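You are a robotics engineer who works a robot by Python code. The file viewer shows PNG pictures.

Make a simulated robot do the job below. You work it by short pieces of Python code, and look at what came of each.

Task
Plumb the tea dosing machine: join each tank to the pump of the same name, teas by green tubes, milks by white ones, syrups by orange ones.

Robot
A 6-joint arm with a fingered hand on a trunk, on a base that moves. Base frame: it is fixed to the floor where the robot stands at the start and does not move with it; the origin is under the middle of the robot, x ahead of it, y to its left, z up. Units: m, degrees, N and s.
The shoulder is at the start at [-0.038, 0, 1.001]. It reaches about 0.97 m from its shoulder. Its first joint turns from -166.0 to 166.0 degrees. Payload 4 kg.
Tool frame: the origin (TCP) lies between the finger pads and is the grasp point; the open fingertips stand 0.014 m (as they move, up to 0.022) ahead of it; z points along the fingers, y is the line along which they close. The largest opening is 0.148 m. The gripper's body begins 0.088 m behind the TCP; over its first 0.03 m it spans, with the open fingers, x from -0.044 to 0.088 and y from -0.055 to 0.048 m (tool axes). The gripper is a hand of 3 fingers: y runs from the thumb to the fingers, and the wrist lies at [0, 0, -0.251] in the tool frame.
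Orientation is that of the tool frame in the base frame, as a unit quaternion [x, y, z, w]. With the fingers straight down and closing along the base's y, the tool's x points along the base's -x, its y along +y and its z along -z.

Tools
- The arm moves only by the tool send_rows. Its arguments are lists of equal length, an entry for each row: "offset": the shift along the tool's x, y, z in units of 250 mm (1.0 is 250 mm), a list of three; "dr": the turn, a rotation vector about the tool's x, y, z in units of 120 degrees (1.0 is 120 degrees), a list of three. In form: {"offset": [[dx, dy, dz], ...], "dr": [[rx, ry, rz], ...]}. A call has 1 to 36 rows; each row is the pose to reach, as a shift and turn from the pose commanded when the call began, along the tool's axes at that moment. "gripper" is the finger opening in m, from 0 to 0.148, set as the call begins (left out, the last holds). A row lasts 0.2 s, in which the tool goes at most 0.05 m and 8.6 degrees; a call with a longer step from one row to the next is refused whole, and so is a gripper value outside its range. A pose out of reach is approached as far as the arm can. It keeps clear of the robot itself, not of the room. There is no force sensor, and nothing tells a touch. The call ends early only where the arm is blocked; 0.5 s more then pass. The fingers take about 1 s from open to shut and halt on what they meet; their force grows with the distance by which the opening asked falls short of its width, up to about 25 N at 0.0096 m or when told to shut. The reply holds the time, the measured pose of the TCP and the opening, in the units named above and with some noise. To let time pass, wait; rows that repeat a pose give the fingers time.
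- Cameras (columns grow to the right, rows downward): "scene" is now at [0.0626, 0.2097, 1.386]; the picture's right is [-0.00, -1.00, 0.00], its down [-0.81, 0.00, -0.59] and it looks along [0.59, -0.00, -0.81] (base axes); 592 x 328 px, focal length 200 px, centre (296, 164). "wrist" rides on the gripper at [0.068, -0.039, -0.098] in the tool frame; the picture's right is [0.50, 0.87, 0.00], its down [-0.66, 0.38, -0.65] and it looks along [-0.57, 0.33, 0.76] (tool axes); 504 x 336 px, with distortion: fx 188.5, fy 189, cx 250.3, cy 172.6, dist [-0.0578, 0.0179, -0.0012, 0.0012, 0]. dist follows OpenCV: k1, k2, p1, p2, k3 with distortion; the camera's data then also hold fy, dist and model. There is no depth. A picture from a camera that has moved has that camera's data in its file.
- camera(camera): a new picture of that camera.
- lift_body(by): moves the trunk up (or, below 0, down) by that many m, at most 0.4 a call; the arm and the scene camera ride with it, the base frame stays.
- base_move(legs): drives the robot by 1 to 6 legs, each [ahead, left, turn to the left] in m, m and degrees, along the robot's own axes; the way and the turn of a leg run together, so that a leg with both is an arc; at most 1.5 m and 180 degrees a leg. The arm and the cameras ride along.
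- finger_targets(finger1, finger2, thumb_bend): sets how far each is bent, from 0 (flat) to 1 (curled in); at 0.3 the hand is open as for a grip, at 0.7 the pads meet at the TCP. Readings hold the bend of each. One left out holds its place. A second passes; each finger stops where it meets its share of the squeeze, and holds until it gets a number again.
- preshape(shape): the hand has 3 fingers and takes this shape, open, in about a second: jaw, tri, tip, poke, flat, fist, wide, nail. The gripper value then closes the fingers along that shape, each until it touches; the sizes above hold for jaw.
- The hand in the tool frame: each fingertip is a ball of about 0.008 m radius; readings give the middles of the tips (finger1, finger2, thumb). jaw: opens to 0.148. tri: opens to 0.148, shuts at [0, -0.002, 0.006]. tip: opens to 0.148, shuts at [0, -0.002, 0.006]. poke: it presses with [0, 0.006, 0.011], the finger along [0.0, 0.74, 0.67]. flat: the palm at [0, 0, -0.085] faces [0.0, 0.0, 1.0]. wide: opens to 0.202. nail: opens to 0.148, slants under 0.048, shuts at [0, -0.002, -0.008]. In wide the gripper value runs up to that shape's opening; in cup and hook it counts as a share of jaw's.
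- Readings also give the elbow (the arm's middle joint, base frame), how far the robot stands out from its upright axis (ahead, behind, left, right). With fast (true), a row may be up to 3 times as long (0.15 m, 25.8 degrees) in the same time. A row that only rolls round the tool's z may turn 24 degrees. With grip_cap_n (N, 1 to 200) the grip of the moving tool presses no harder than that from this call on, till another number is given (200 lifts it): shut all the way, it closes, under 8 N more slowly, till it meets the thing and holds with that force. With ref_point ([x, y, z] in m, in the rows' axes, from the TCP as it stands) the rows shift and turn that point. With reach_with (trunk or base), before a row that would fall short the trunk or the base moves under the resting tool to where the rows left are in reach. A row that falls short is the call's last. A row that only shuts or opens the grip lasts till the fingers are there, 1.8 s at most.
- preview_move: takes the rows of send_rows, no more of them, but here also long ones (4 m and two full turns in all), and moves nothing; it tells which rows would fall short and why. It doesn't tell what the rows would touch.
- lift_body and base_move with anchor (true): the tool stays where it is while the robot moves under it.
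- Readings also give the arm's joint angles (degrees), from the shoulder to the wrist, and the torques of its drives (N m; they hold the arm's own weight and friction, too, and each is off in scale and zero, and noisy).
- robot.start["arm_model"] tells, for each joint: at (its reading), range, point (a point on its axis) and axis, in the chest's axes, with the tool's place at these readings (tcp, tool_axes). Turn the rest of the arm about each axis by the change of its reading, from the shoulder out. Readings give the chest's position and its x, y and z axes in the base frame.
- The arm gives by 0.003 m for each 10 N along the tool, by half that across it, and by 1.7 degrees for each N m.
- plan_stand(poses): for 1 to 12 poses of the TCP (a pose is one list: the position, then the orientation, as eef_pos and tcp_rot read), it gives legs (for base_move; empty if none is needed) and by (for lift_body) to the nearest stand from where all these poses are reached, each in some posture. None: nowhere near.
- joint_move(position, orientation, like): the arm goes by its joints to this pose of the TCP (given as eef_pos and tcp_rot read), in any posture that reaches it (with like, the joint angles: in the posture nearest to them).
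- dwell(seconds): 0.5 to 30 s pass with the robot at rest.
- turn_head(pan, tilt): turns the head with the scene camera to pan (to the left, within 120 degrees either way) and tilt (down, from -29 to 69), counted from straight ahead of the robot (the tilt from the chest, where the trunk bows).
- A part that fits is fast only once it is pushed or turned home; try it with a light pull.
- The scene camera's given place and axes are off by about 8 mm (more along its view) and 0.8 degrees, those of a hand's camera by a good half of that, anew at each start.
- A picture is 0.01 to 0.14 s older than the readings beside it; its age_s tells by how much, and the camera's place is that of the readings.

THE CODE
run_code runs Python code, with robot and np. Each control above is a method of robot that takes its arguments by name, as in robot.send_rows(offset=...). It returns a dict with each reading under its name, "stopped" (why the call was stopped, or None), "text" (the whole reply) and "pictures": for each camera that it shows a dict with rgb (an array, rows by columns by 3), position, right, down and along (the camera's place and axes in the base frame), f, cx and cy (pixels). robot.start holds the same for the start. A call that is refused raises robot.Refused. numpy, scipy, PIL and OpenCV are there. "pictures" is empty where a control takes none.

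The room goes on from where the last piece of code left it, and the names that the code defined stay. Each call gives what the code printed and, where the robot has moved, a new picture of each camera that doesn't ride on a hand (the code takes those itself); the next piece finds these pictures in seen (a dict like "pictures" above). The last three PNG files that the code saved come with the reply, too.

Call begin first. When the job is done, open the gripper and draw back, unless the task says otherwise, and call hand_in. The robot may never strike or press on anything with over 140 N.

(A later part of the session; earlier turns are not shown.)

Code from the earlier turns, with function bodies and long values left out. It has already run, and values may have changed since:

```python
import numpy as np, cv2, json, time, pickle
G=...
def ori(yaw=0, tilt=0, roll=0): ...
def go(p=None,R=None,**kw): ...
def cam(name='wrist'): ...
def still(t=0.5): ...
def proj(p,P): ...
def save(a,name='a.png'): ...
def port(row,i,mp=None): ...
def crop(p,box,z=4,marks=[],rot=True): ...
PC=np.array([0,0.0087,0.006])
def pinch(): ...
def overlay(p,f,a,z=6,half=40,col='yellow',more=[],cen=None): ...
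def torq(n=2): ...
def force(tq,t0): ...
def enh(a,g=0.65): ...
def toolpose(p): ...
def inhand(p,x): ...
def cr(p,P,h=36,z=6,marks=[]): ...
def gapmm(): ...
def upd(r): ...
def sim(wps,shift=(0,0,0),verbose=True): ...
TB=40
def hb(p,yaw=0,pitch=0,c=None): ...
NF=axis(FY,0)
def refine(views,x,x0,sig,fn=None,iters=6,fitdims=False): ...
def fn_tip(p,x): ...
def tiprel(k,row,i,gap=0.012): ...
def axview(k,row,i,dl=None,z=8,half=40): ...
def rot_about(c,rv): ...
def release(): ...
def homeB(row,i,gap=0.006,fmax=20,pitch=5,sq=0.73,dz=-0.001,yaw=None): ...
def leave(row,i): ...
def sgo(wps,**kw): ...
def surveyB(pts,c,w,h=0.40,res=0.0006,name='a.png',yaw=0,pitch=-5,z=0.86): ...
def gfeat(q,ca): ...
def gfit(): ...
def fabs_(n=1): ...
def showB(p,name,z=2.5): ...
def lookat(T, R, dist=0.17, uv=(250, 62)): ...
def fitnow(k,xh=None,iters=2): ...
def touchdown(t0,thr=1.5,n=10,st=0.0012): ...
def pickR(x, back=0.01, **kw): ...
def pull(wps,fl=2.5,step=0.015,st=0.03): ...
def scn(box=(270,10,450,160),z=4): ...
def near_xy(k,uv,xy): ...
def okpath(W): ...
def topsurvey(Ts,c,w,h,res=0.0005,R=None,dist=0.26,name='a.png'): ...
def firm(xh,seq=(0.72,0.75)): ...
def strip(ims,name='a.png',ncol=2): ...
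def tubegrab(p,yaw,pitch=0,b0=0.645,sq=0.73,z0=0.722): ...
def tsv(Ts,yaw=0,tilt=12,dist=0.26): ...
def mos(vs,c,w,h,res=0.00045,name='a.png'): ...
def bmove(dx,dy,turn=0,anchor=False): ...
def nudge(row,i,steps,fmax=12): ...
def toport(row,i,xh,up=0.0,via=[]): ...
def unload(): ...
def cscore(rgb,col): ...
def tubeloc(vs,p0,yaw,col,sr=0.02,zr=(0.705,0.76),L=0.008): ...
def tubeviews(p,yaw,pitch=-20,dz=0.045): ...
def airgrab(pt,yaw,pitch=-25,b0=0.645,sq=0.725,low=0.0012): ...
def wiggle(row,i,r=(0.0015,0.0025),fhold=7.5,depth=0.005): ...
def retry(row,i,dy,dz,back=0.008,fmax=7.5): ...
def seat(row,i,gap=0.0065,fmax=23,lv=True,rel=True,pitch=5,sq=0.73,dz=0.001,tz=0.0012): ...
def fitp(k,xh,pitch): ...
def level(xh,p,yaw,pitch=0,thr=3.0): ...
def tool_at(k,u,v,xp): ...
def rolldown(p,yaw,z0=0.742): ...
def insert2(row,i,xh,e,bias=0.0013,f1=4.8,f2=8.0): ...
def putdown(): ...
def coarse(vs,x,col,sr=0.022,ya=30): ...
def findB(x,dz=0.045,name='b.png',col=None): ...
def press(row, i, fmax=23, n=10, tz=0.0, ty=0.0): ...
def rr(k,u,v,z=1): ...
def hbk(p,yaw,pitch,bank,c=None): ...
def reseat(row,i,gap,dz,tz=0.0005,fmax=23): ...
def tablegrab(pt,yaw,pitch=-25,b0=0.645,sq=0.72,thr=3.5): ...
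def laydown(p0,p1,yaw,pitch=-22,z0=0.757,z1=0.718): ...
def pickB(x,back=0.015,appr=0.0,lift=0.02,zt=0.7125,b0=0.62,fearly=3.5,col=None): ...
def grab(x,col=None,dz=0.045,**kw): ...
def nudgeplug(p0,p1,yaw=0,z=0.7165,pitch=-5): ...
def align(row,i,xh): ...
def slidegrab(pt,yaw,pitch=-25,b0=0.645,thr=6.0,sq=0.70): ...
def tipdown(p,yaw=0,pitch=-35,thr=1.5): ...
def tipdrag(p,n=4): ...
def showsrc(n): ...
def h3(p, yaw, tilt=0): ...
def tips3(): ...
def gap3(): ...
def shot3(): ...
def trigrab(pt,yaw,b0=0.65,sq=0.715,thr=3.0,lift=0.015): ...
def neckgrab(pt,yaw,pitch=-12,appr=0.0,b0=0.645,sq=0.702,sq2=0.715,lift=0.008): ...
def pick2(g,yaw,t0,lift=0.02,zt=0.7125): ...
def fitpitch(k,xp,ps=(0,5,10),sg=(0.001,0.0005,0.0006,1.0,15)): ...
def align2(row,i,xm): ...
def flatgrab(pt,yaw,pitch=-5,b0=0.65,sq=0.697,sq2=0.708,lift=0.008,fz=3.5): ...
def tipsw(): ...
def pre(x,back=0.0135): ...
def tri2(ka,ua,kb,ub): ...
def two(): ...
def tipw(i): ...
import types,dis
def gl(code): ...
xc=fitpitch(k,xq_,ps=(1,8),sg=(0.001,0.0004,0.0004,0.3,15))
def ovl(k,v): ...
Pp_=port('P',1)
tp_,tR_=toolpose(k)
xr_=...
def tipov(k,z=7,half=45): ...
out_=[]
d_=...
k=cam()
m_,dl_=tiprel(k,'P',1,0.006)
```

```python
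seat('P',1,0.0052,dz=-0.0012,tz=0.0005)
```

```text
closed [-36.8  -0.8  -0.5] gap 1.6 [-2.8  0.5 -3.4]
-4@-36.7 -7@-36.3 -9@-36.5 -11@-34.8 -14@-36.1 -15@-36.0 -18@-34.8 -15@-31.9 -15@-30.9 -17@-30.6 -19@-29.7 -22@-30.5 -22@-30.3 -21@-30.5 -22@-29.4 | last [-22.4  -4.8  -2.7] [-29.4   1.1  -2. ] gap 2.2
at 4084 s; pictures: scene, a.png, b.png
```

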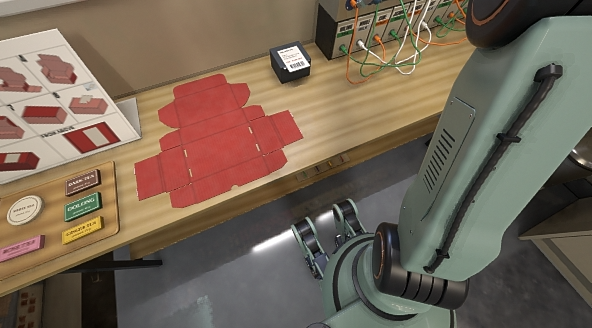

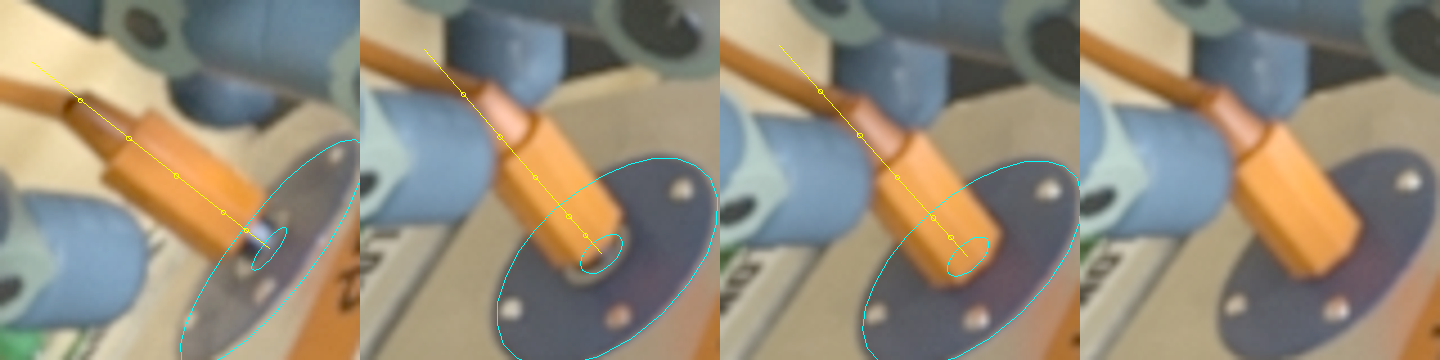

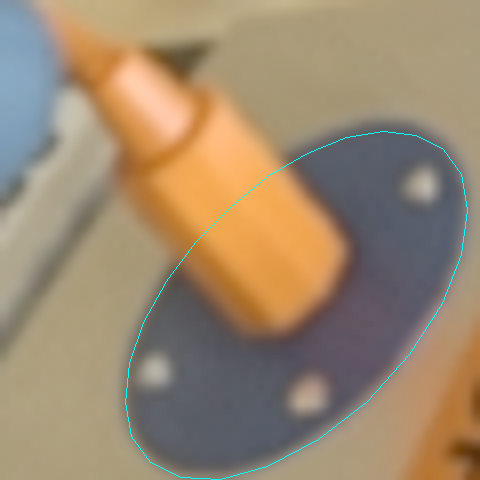

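```python
sgo([hb((0.70,0.309,0.975),0,0),hb((0.63,0.309,0.99),0,0)],step=0.02);still()
showB(cam(),'a.png',2);save(scn((300,0,500,130),5),'b.png')
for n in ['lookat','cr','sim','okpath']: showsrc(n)
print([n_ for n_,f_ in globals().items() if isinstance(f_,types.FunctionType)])
```

```text
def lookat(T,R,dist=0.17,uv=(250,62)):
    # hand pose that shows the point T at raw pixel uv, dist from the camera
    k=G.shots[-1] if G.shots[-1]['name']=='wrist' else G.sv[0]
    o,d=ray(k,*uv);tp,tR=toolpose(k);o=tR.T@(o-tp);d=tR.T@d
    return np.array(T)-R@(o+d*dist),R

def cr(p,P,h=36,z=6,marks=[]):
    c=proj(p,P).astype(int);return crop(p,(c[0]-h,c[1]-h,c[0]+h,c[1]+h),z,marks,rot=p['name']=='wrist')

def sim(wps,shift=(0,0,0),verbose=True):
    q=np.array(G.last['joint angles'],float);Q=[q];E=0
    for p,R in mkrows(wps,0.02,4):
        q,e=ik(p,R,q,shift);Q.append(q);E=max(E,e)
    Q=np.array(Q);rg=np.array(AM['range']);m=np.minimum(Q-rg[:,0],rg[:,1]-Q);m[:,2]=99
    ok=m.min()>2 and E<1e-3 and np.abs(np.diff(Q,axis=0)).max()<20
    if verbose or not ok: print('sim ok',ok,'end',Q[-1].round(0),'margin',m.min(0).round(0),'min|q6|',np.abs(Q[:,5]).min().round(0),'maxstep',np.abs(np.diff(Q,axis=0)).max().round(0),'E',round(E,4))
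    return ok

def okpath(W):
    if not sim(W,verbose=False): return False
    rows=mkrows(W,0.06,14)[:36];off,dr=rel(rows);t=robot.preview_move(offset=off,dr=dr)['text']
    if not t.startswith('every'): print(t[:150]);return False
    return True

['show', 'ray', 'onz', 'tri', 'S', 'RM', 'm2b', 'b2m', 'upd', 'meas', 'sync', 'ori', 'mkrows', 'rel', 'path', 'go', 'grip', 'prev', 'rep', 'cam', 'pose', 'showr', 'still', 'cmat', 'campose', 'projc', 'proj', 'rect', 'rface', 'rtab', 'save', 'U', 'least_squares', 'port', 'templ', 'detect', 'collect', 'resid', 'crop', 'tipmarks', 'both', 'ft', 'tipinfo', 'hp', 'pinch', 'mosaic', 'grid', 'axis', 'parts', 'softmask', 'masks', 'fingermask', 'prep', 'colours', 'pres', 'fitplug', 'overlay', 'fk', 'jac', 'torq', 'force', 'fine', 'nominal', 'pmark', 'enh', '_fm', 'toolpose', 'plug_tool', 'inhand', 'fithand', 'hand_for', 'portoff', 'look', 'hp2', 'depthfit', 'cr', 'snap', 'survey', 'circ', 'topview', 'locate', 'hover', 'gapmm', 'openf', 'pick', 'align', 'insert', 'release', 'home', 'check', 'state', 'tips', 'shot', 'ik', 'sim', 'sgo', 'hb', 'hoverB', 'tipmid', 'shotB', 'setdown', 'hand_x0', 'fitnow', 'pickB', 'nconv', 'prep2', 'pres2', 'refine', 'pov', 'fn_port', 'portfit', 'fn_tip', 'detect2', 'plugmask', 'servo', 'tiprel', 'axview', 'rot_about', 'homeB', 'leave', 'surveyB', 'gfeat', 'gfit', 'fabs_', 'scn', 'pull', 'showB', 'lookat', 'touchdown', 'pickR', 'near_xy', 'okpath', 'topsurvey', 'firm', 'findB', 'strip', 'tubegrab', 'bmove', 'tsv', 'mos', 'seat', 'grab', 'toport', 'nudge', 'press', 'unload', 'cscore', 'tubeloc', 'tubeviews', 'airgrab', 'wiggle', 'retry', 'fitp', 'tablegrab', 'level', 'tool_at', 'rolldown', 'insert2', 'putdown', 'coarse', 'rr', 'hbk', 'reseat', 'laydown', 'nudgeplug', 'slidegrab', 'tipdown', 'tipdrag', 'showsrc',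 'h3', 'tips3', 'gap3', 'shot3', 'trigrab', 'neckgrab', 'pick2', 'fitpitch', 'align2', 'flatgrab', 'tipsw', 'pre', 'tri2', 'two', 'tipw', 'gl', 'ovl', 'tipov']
at 4087 s; pictures: scene, a.png, b.png
```

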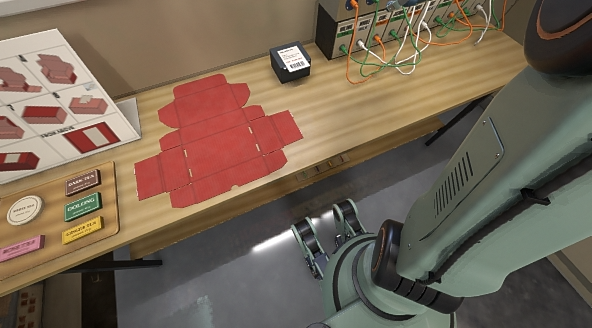

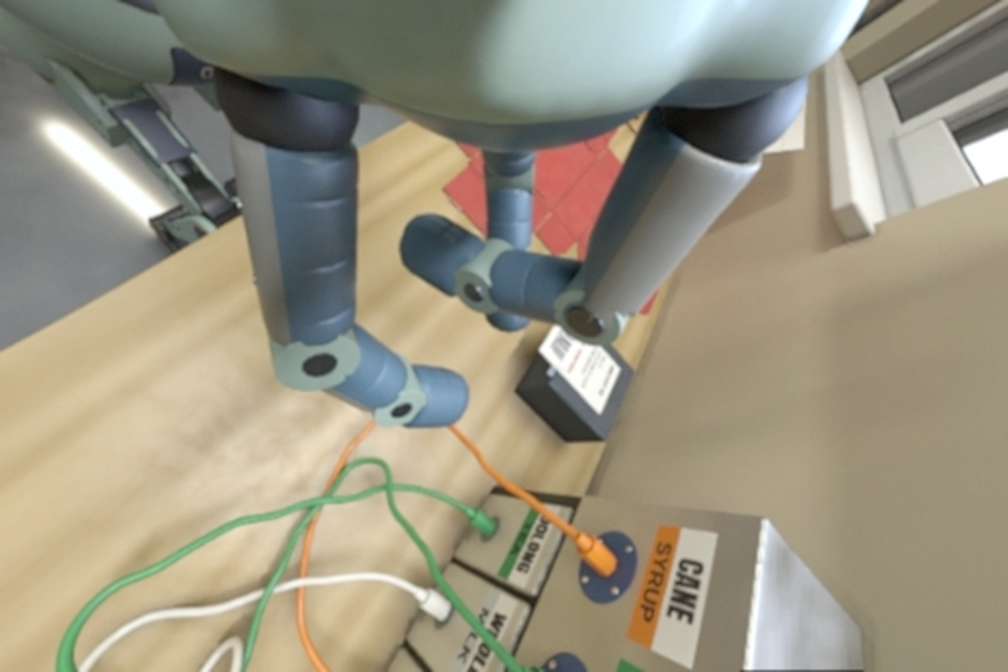

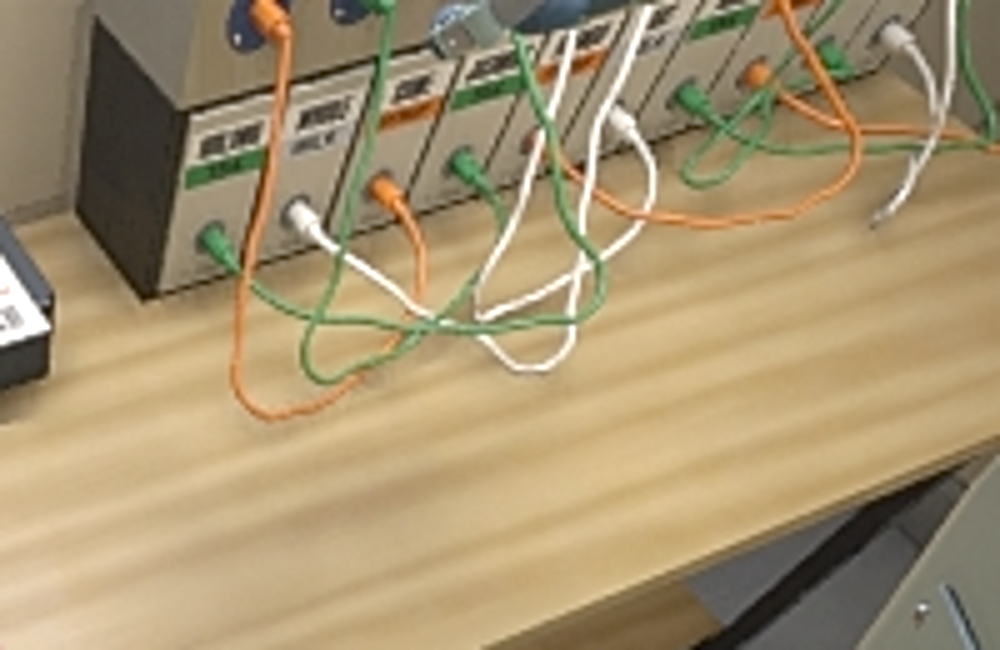

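```python
bmove(0.0,-0.15)
def avgcam(n=4):
    ks=[cam() for _ in range(n)];q=dict(ks[-1]);q['rgb']=np.mean([a['rgb'].astype(float) for a in ks],0).round().astype(np.uint8);return q
def insp(Y,X=0.735,z=0.98,tilt=2):
    W=[hb((X,Y,z),0,tilt-TB)]
    assert sim(W,verbose=False) and okpath(W)
    sgo(W,step=0.025);still();return avgcam()
W_=[hb((0.66,0.25,1.0),0,2-TB)];print(sim(W_),okpath(W_));sgo(W_,step=0.025)
IN={}
IN[0.25]=insp(0.25);showB(IN[0.25],'a.png',2.4)
```

```text
None [0.0184, 0.4527, 16.4] chest [0.091 0.43  0.882] pinch [0.633 0.157 0.989] [46.8, -0.2, 0.0, 93.8, 46.5, 53.3, 116.5]
sim ok True end [ 24.  19.   0.  50.   6.  96. 159.] margin [117.  84.  99.  48. 118.  19.  13.] min|q6| 53.0 maxstep 7.0 E 0.0
True True
sim ok False end [ 21.  39.   0.  18.   6. 108. 163.] margin [140.  79.  99.  16. 158.   6.   9.] min|q6| 96.0 maxstep 17.0 E 0.0157
Traceback (most recent call last):
  File "code396", line 10, in <module>
    IN[0.25]=insp(0.25);showB(IN[0.25],'a.png',2.4)
             ~~~~^^^^^^
  File "code396", line 6, in insp
    assert sim(W,verbose=False) and okpath(W)
           ^^^^^^^^^^^^^^^^^^^^^^^^^^^^^^^^^^
AssertionError
at 4091 s; pictures: scene
```

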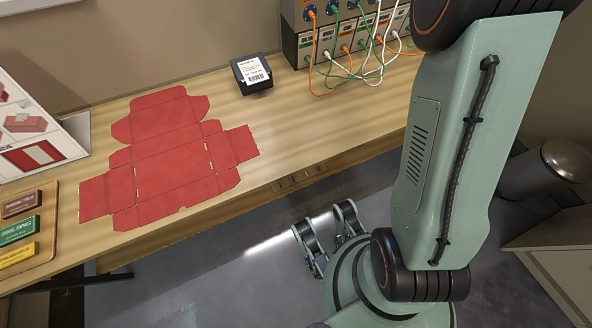

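```python
def insp(Y,X=0.765,z=0.965,tilts=(20,25,30,35)):
    import io,contextlib
    for t_ in tilts:
        W=[hb((X,Y,z),0,t_-TB)]
        with contextlib.redirect_stdout(io.StringIO()): ok=sim(W,verbose=False) and okpath(W)
        if ok: break
    else: raise RuntimeError('no pose')
    sgo(W,step=0.025);still();print(Y,t_,G.last['joint angles']);return avgcam()
sgo([hb((0.68,0.25,0.985),0,25-TB)],step=0.025)
IN[0.25]=insp(0.25);showB(IN[0.25],'a.png',2.4)
```

```text
0.25 20 [22.2, 22.5, 0.0, 52.1, 12.2, 73.5, 158.8]
at 4094 s; pictures: scene, a.png
```

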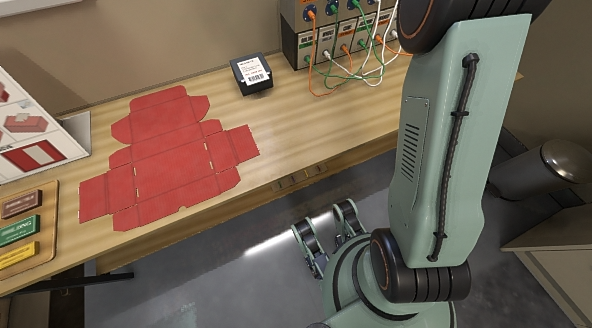

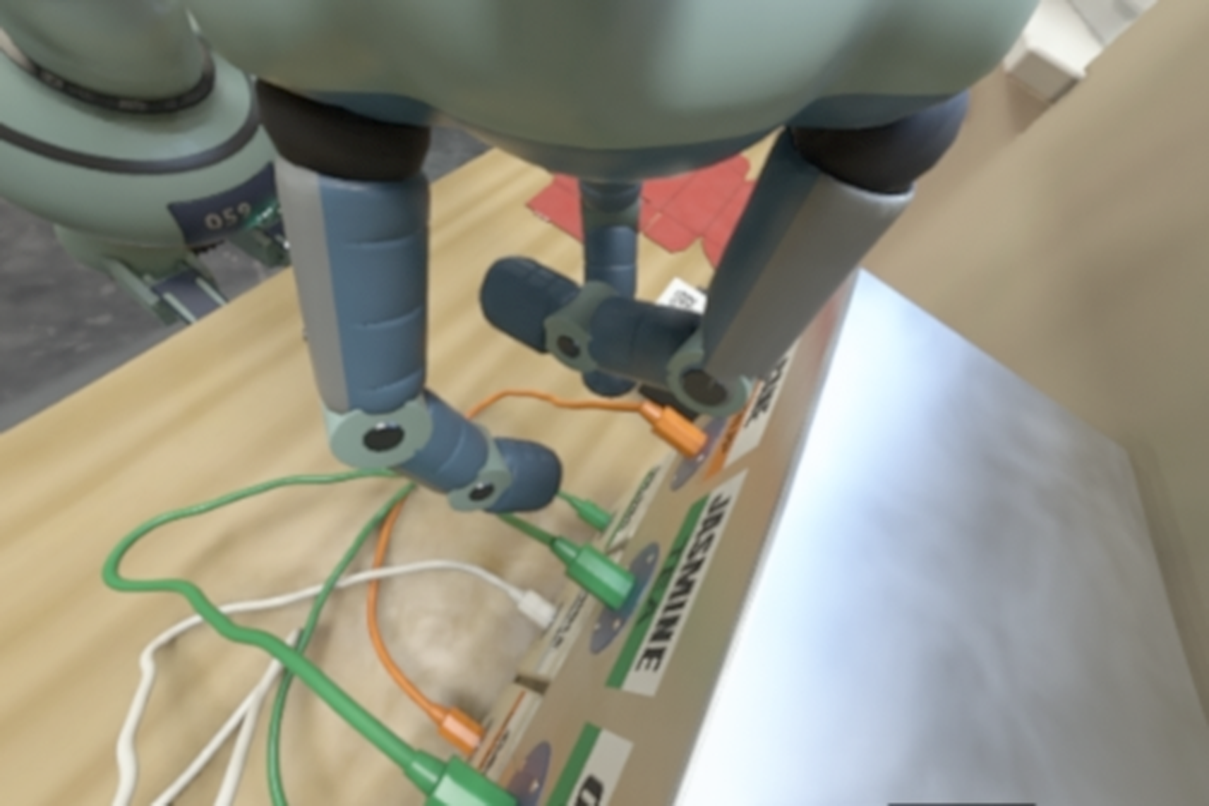

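```python
IV={2:IN[0.25]}
for i_ in (1,3,4,5,6):
    try: IV[i_]=insp(port('P',i_)[1]+0.015,X=port('P',i_)[0]-0.05)
    except Exception as ex: print(i_,ex);break
def sheet(ids,name='a.png'):
    rows=[]
    for row,h in (('P',26),('T',16)):
        r_=[]
        for i in ids:
            im=cv2.resize(enh(cr(IV[i],port(row,i)-0.012*NF,h,8)),(260,260),interpolation=cv2.INTER_CUBIC);im=np.ascontiguousarray(im)
            cv2.putText(im,'%s%d'%(row,i),(5,22),cv2.FONT_HERSHEY_SIMPLEX,0.7,(255,255,0),2);r_.append(im)
        rows.append(np.hstack(r_))
    save(np.vstack(rows),name)
sheet(sorted(IV))
```

```text
0.32350050975524913 20 [14.2, 17.6, 0.0, 59.5, 7.8, 69.8, 166.4]
0.16757162581257362 20 [30.3, 31.7, 0.0, 36.9, 16.1, 81.3, 152.6]
0.08960718384123588 25 [38.1, 40.7, 0.0, 22.9, 22.4, 84.0, 147.2]
5 no pose
at 4101 s; pictures: scene, a.png
```

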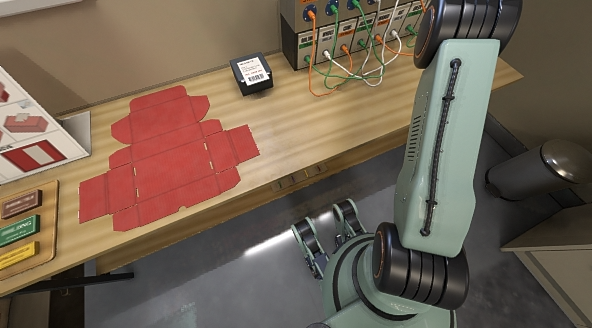

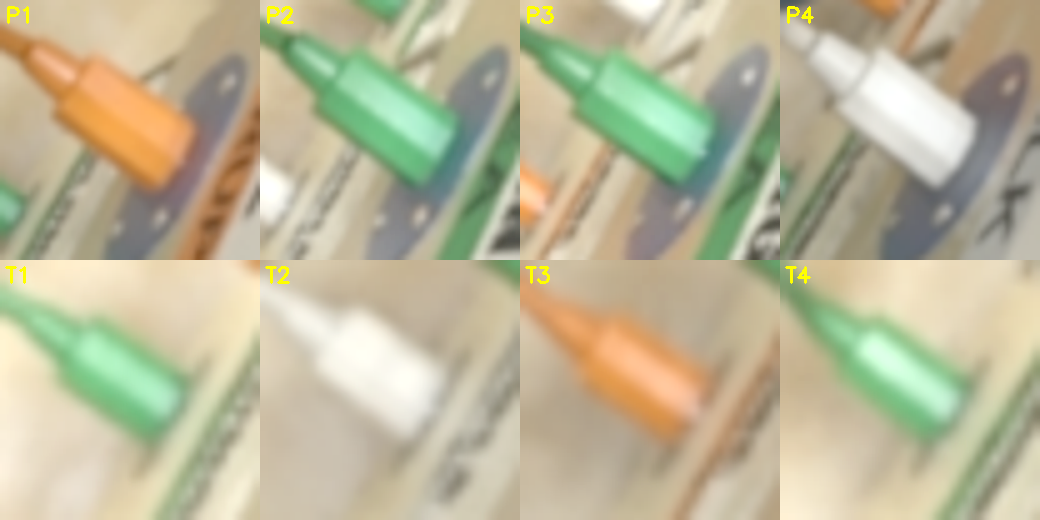

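```python
sgo([hb((0.68,0.14,1.0),0,25-TB)],step=0.025);bmove(0.0,-0.25)
for i_ in (5,6,7):
    try:
        if i_==5: sgo([hb((0.70,port('P',5)[1]+0.015,0.985),0,25-TB)],step=0.025)
        IV[i_]=insp(port('P',i_)[1]+0.015,X=port('P',i_)[0]-0.05)
    except Exception as ex: print(i_,ex);break
sheet(sorted(IV)[2:]);showB(IV[max(IV)],'b.png',2.4)
```

```text
None [0.0897, 0.2126, 16.2] chest [0.097 0.182 0.882] pinch [ 0.685 -0.108  0.999] [40.1, 14.5, 0.0, 63.9, 24.8, 71.2, 139.4]
0.011642741869898152 20 [21.3, 21.3, 0.0, 53.8, 11.8, 72.9, 159.7]
-0.06632170010143958 20 [29.1, 29.6, 0.0, 40.6, 15.7, 79.6, 153.3]
-0.14428614207277735 25 [37.1, 36.3, 0.0, 31.1, 22.4, 80.2, 146.5]
at 4112 s; pictures: scene, a.png, b.png
```

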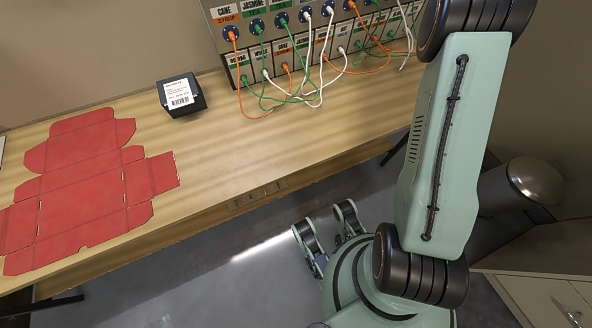

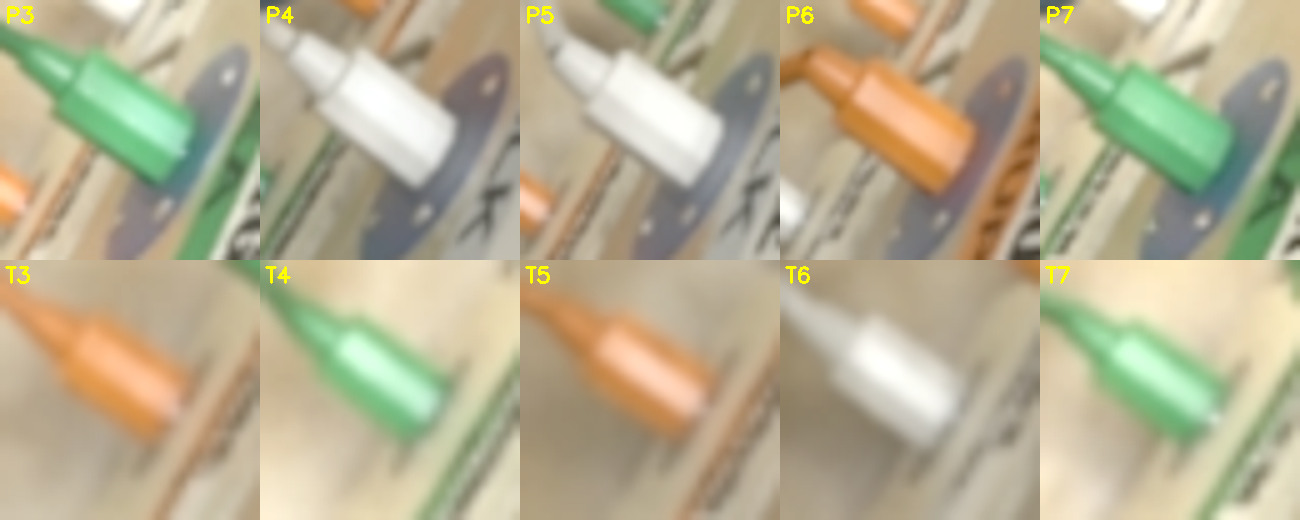

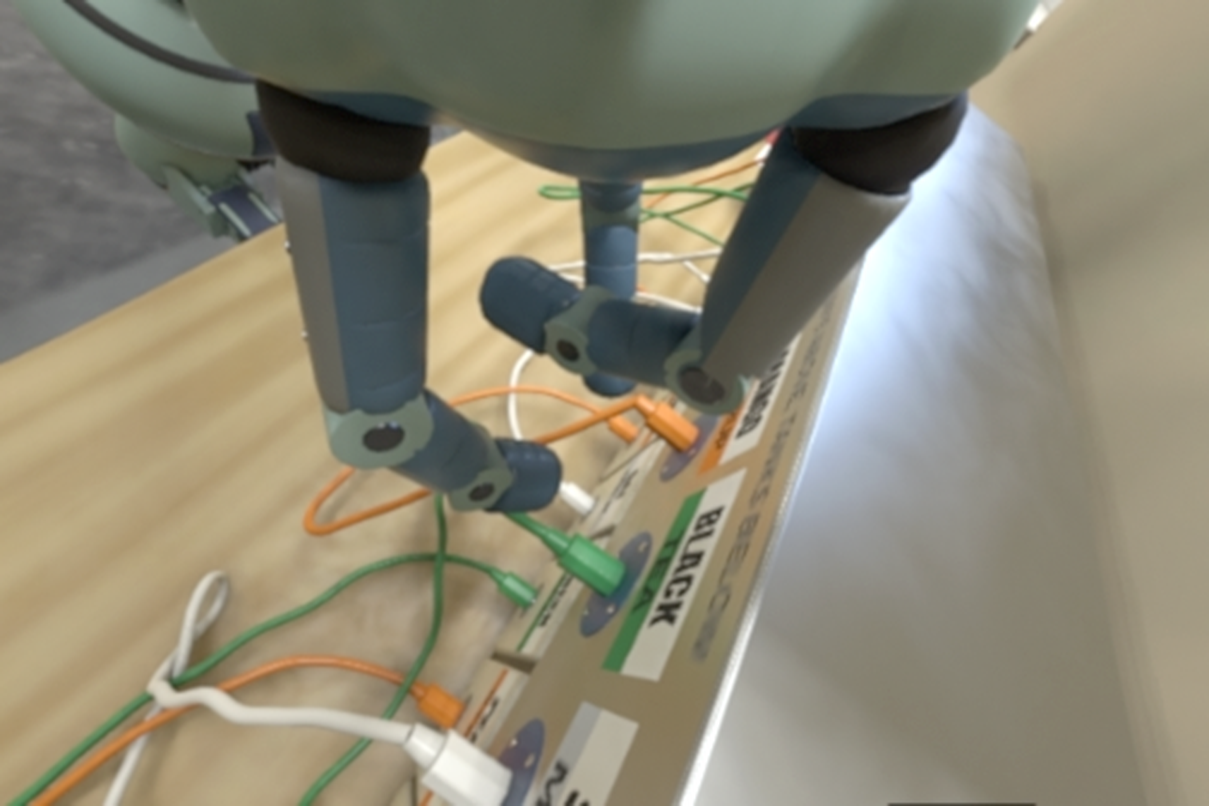

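```python
sgo([hb((0.69,-0.10,1.0),0,25-TB)],step=0.025);bmove(0.0,-0.24)
for i_ in (8,9,10):
    try:
        if i_==8: sgo([hb((0.70,port('P',8)[1]+0.015,0.985),0,25-TB)],step=0.025)
        IV[i_]=insp(port('P',i_)[1]+0.015,X=port('P',i_)[0]-0.05)
    except Exception as ex: print(i_,ex);break
sheet(sorted(IV)[5:]);showB(IV[max(IV)],'b.png',2.4)
```

```text
None [0.1558, -0.0158, 16.3] chest [ 0.099 -0.058  0.882] pinch [ 0.694 -0.338  1.   ] [39.1, 14.4, 0.0, 63.8, 24.5, 71.1, 140.3]
-0.22225058404411502 20 [20.8, 21.0, 0.0, 54.5, 11.5, 72.5, 159.9]
-0.3002150260154528 20 [28.8, 28.8, 0.0, 42.0, 15.5, 78.9, 153.3]
-0.3781794679867906 25 [36.8, 35.0, 0.0, 33.7, 22.3, 78.9, 146.2]
at 4123 s; pictures: scene, a.png, b.png
```

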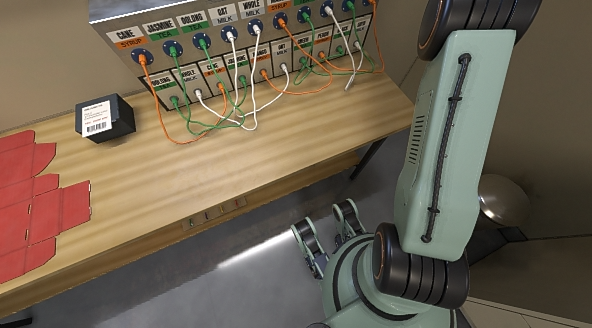

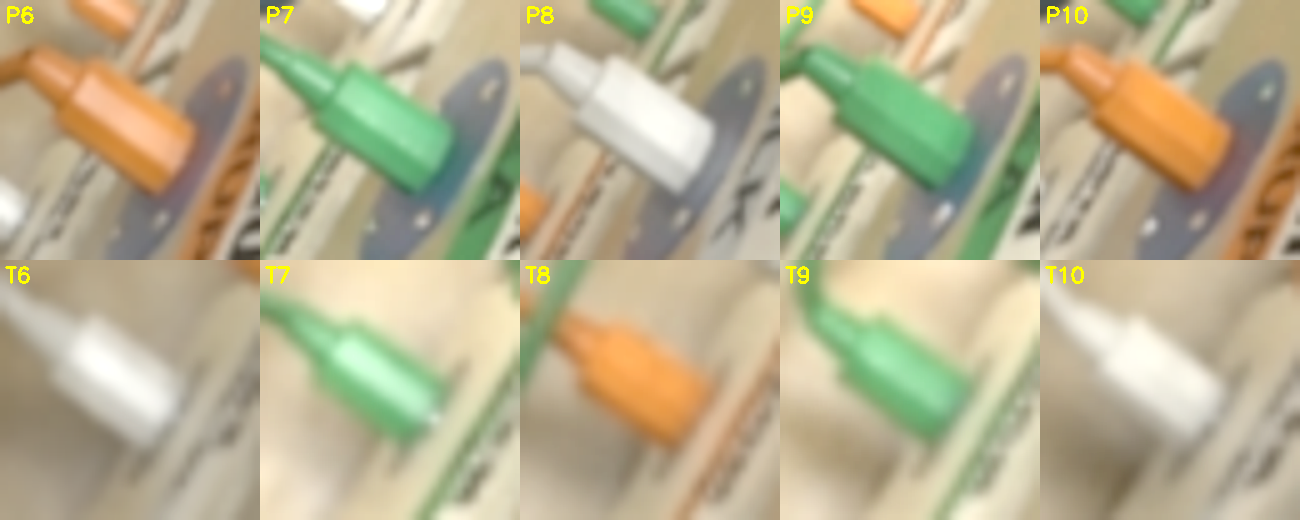

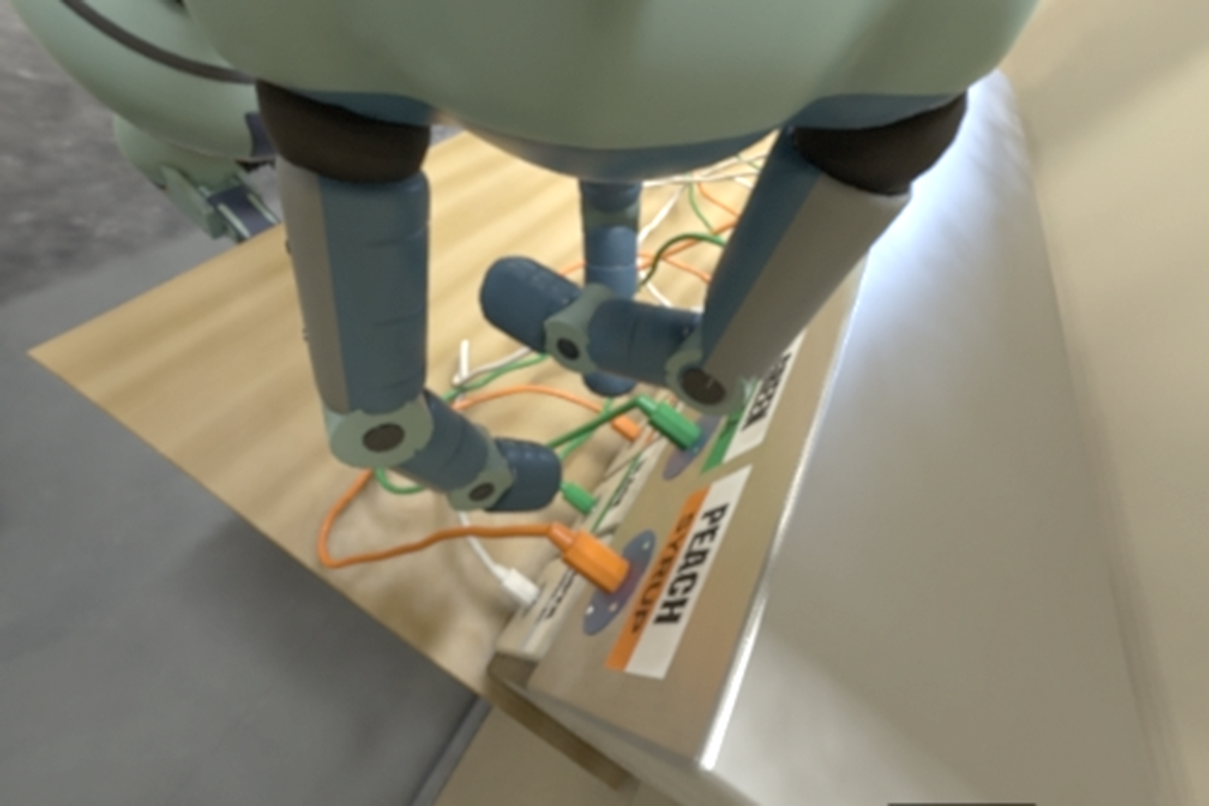

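```python
def rectp(k,row,i,res=0.0002):
    Pq=port(row,i);n_=np.array([-NF[1],NF[0],0])
    a=np.arange(-0.042,0.012,res);b=np.arange(-0.026,0.026,res)
    A,B=np.meshgrid(a,b,indexing='ij');pts=Pq+A[::-1,:,None]*NF-B[...,None]*n_
    uv=proj(k,pts.reshape(-1,3)).reshape(A.shape+(2,)).astype(np.float32)
    im=cv2.remap(k['rgb'],uv[...,0],uv[...,1],cv2.INTER_LANCZOS4);im=np.ascontiguousarray(enh(im))
    for s_ in (0,-0.023):
        y=int(round((0.012-s_)/res))-1;cv2.line(im,(0,y),(40,y),(255,0,0),1);cv2.line(im,(im.shape[1]-40,y),(im.shape[1],y),(255,0,0),1)
    cv2.putText(im,'%s%d'%(row,i),(5,22),cv2.FONT_HERSHEY_SIMPLEX,0.7,(255,255,0),2);return im
for row,name in (('T','a.png'),('P','b.png')):
    save(np.vstack([np.hstack([rectp(IV[i],row,i) for i in ids]) for ids in (range(1,6),range(6,11))]),name)
```

```text
at 4123 s; pictures: a.png, b.png
```

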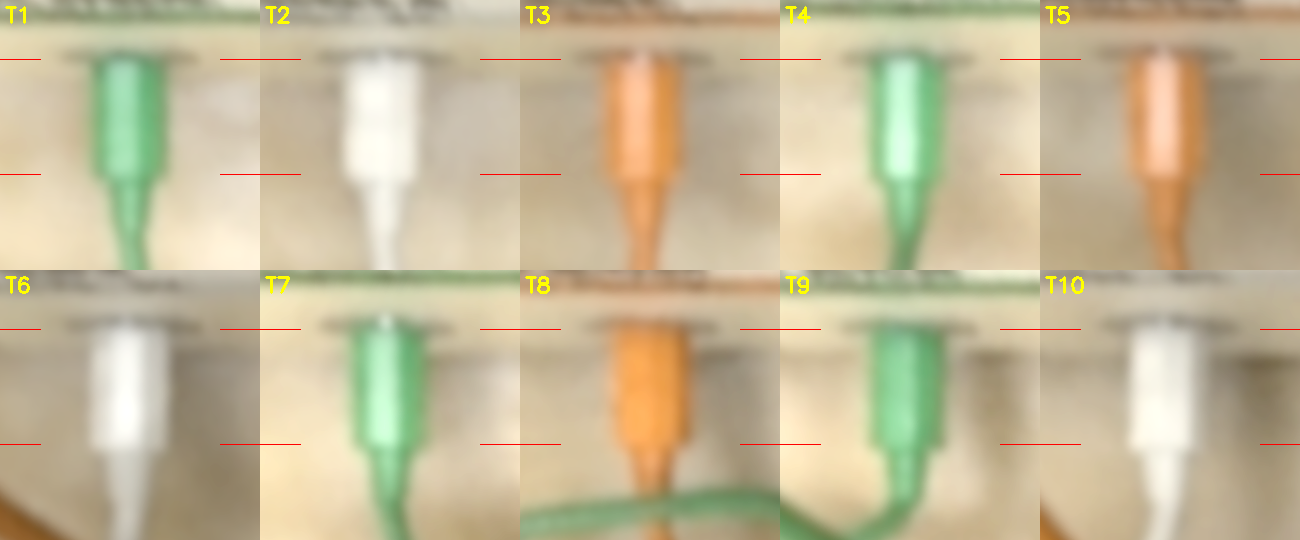

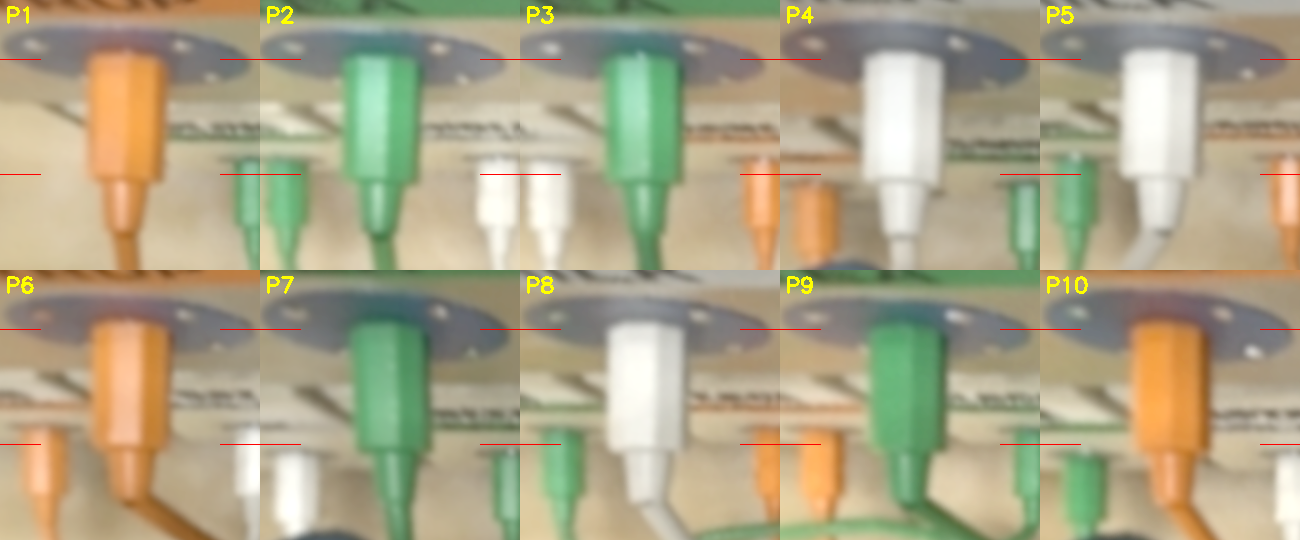

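```python
sgo([hb((0.68,-0.36,1.0),0,25-TB),hb((0.52,-0.40,1.0),0,0)],step=0.025)
r=robot.turn_head(pan=-15,tilt=42);upd(r)
def avgscene(n=5):
    ks=[cam('scene') for _ in range(n)];q=dict(ks[-1]);q['rgb']=np.mean([a['rgb'].astype(float) for a in ks],0).round().astype(np.uint8);return q
ks_=avgscene();c0_=proj(ks_,np.array([0.75,-0.04,0.83])).astype(int);print(c0_)
save(enh(crop(ks_,(max(0,c0_[0]-150),max(0,c0_[1]-85),c0_[0]+150,c0_[1]+85),4.6,rot=False),0.8),'a.png')
```

```text
[309 157]
at 4127 s; pictures: scene, a.png
```

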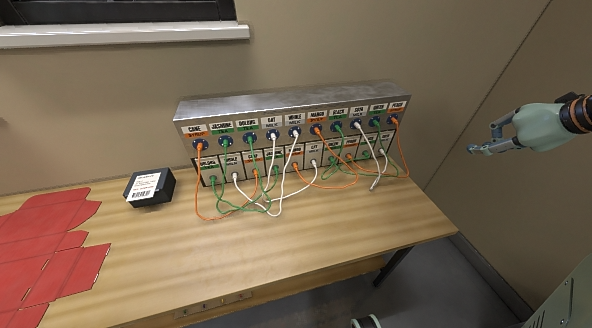

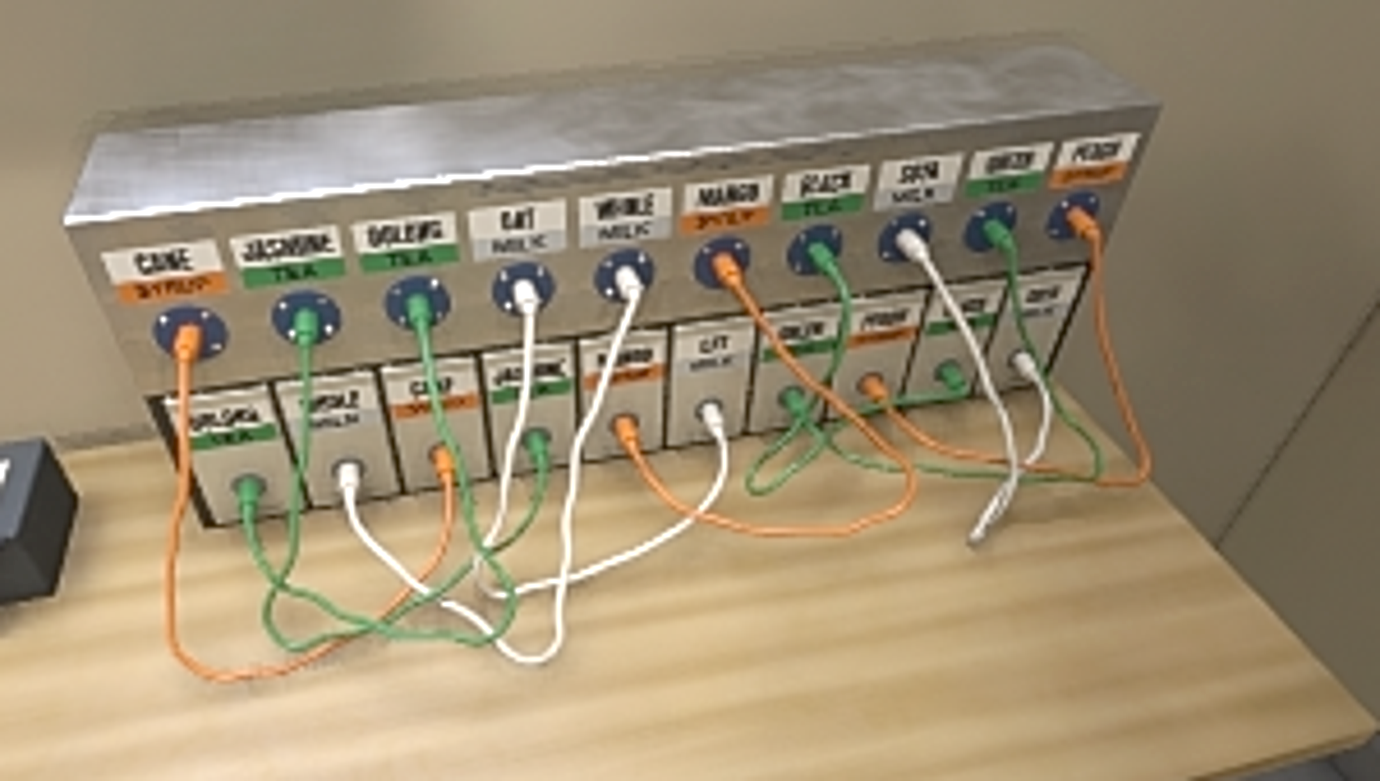

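```python
outs_=[]
for (T_,t_,d_) in [((0.76,-0.24,0.80),45,0.30),((0.72,-0.26,0.76),25,0.33)]:
    p_,R_=lookat(T_,ori(0,t_,-90),d_,(250,70));pc_=p_+R_@PC;print(pc_.round(3))
    if pc_[0]<0.70 and pc_[2]>0.90 and sim([(p_,R_)],verbose=False) and okpath([(p_,R_)]):
        sgo([(p_,R_)],step=0.025);still();outs_.append(avgcam())
for o_,nm_ in zip(outs_,('a.png','b.png')):
    save(enh(crop(o_,(110,0,400,190),4.2),0.8),nm_)
```

```text
[ 0.622 -0.225  0.915]
[ 0.62  -0.251  0.943]
at 4131 s; pictures: scene, a.png, b.png
```

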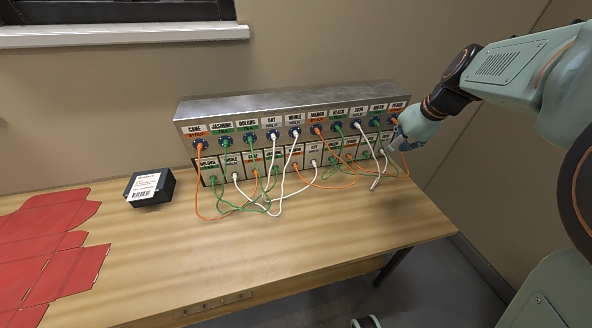

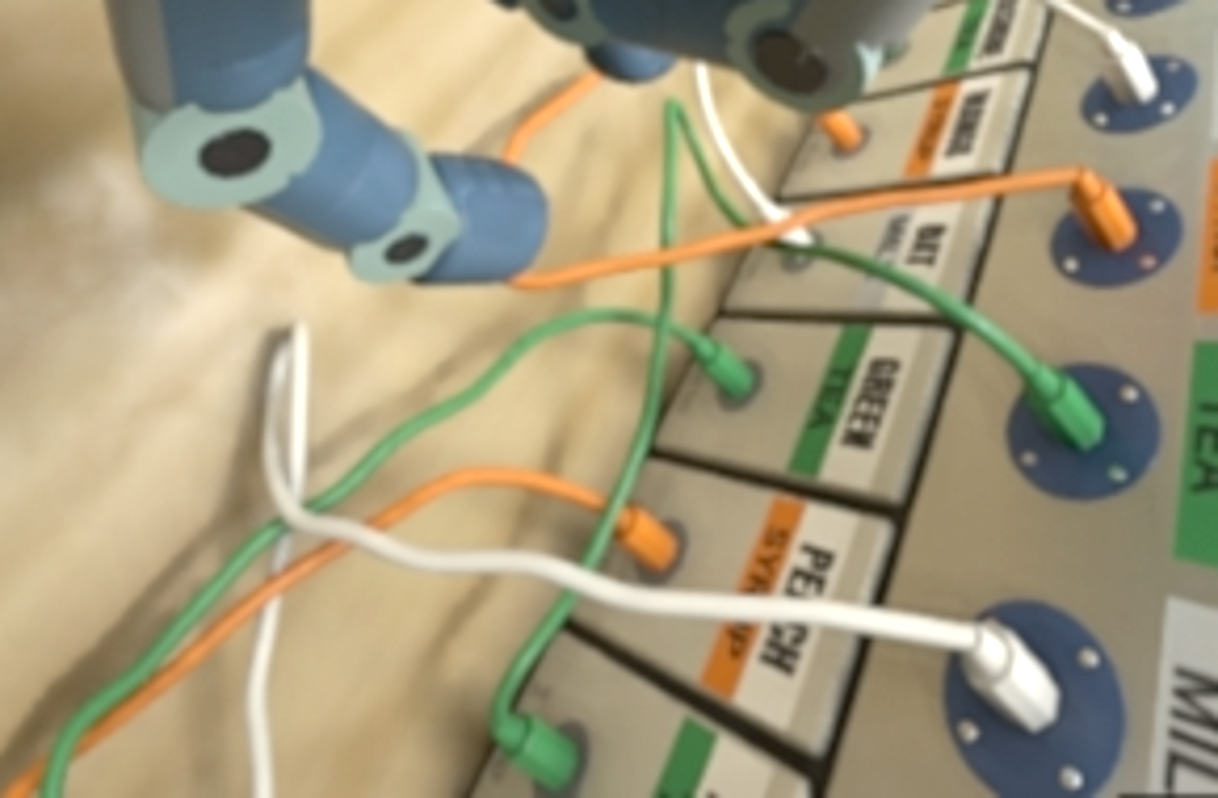

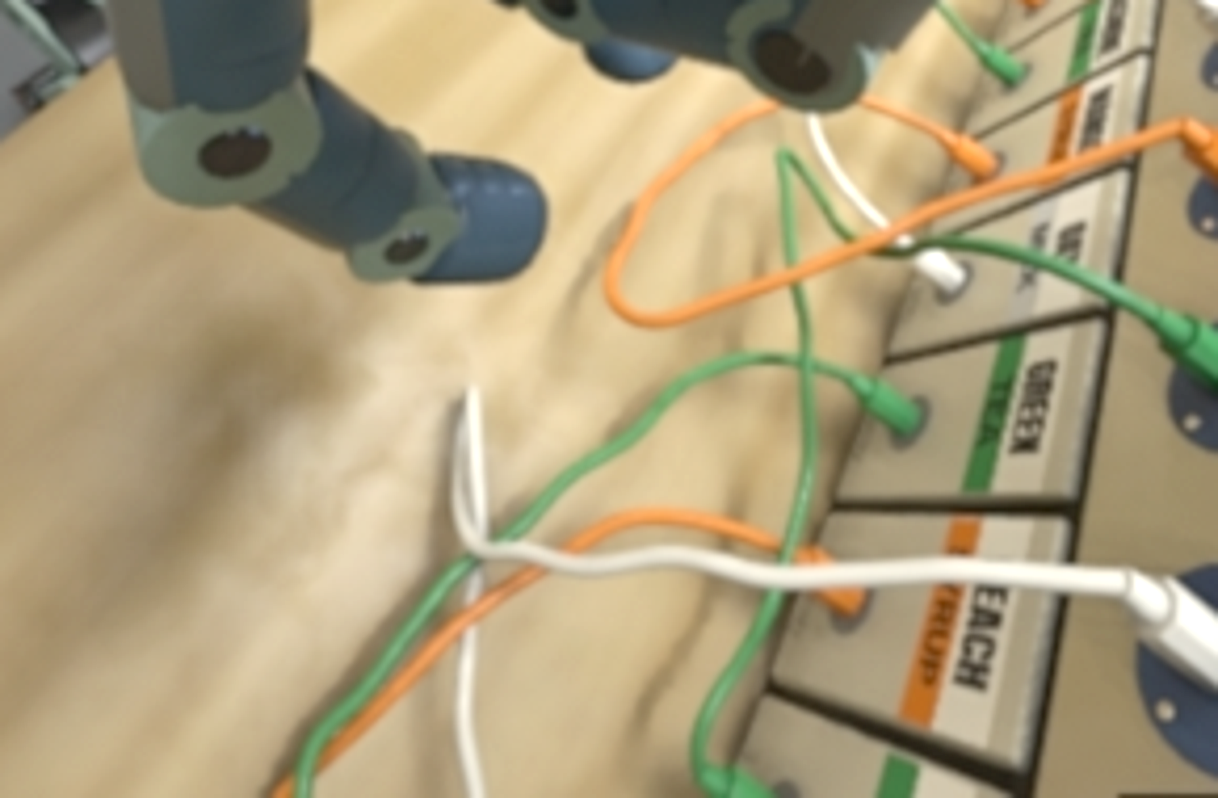

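```python
sgo([hb((0.52,-0.28,1.0),0,0)],step=0.025)
bmove(-0.08,0.22)
upd(robot.preshape(shape='jaw'));upd(robot.send_rows(offset=[[0,0,0]],dr=[[0,0,0]],gripper=0.148))
upd(robot.dwell(seconds=3.0));upd(robot.turn_head(pan=0,tilt=50))
s0_=robot.start['pictures']['scene']['rgb'];s1_=avgscene()['rgb']
save(np.vstack([cv2.resize(enh(s,0.8),None,fx=2.2,fy=2.2,interpolation=cv2.INTER_CUBIC) for s in (s0_,s1_)]),'a.png')
print(G.last['width'],pinch())
```

```text
would fall short: row 2, 3 (row 2: the arm would meet the robot's body; short by 0.01 m and 1.0 degrees; the last pose is in reach with the trunk moved by 0.1 m; with reach_with the robot looks for a place from which the rows are in reach)
fingertips at the last pose, as now bent (base frame): [[0.578, -0.156, 0.997], [0.567, -0.114, 0.998], [0.533, -0.145, 1.02]]
Traceback (most recent call last):
  File "code404", line 1, in <module>
    sgo([hb((0.52,-0.28,1.0),0,0)],step=0.025)
    ~~~^^^^^^^^^^^^^^^^^^^^^^^^^^^^^^^^^^^^^^^
  File "code73", line 8, in sgo
    if not t.startswith('every row'): print(t);raise RuntimeError('preview failed')
                                               ^^^^^^^^^^^^^^^^^^^^^^^^^^^^^^^^^^^^
RuntimeError: preview failed
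at 4131 s; pictures: scene
```

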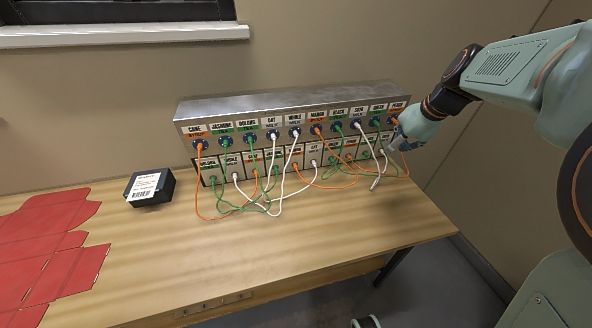

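```python
sgo([hb((0.60,-0.28,1.0),0,-12)],step=0.025)
bmove(-0.10,0.0);bmove(-0.03,0.24)
upd(robot.preshape(shape='jaw'));upd(robot.send_rows(offset=[[0,0,0]],dr=[[0,0,0]],gripper=0.148))
upd(robot.dwell(seconds=3.0));upd(robot.turn_head(pan=-5,tilt=48))
s0_=robot.start['pictures']['scene']['rgb'];s1_=avgscene()['rgb']
save(np.vstack([cv2.resize(enh(s,0.8),None,fx=2.2,fy=2.2,interpolation=cv2.INTER_CUBIC) for s in (s0_,s1_)]),'a.png')
print(G.last['width'],pinch())
```

```text
None [0.0603, -0.0455, 16.3] chest [ 0.    -0.058  0.883] pinch [ 0.499 -0.283  0.999] [41.8, -5.5, 0.0, 92.8, 29.7, 62.3, 132.2]
None [-0.0325, 0.1789, 16.1] chest [-0.034  0.179  0.882] pinch [ 0.466 -0.044  0.999] [41.8, -5.5, 0.0, 92.8, 29.7, 62.3, 132.2]
0.1468 [ 0.4653484  -0.04477723  0.99863831]
at 4144 s; pictures: scene, a.png
```

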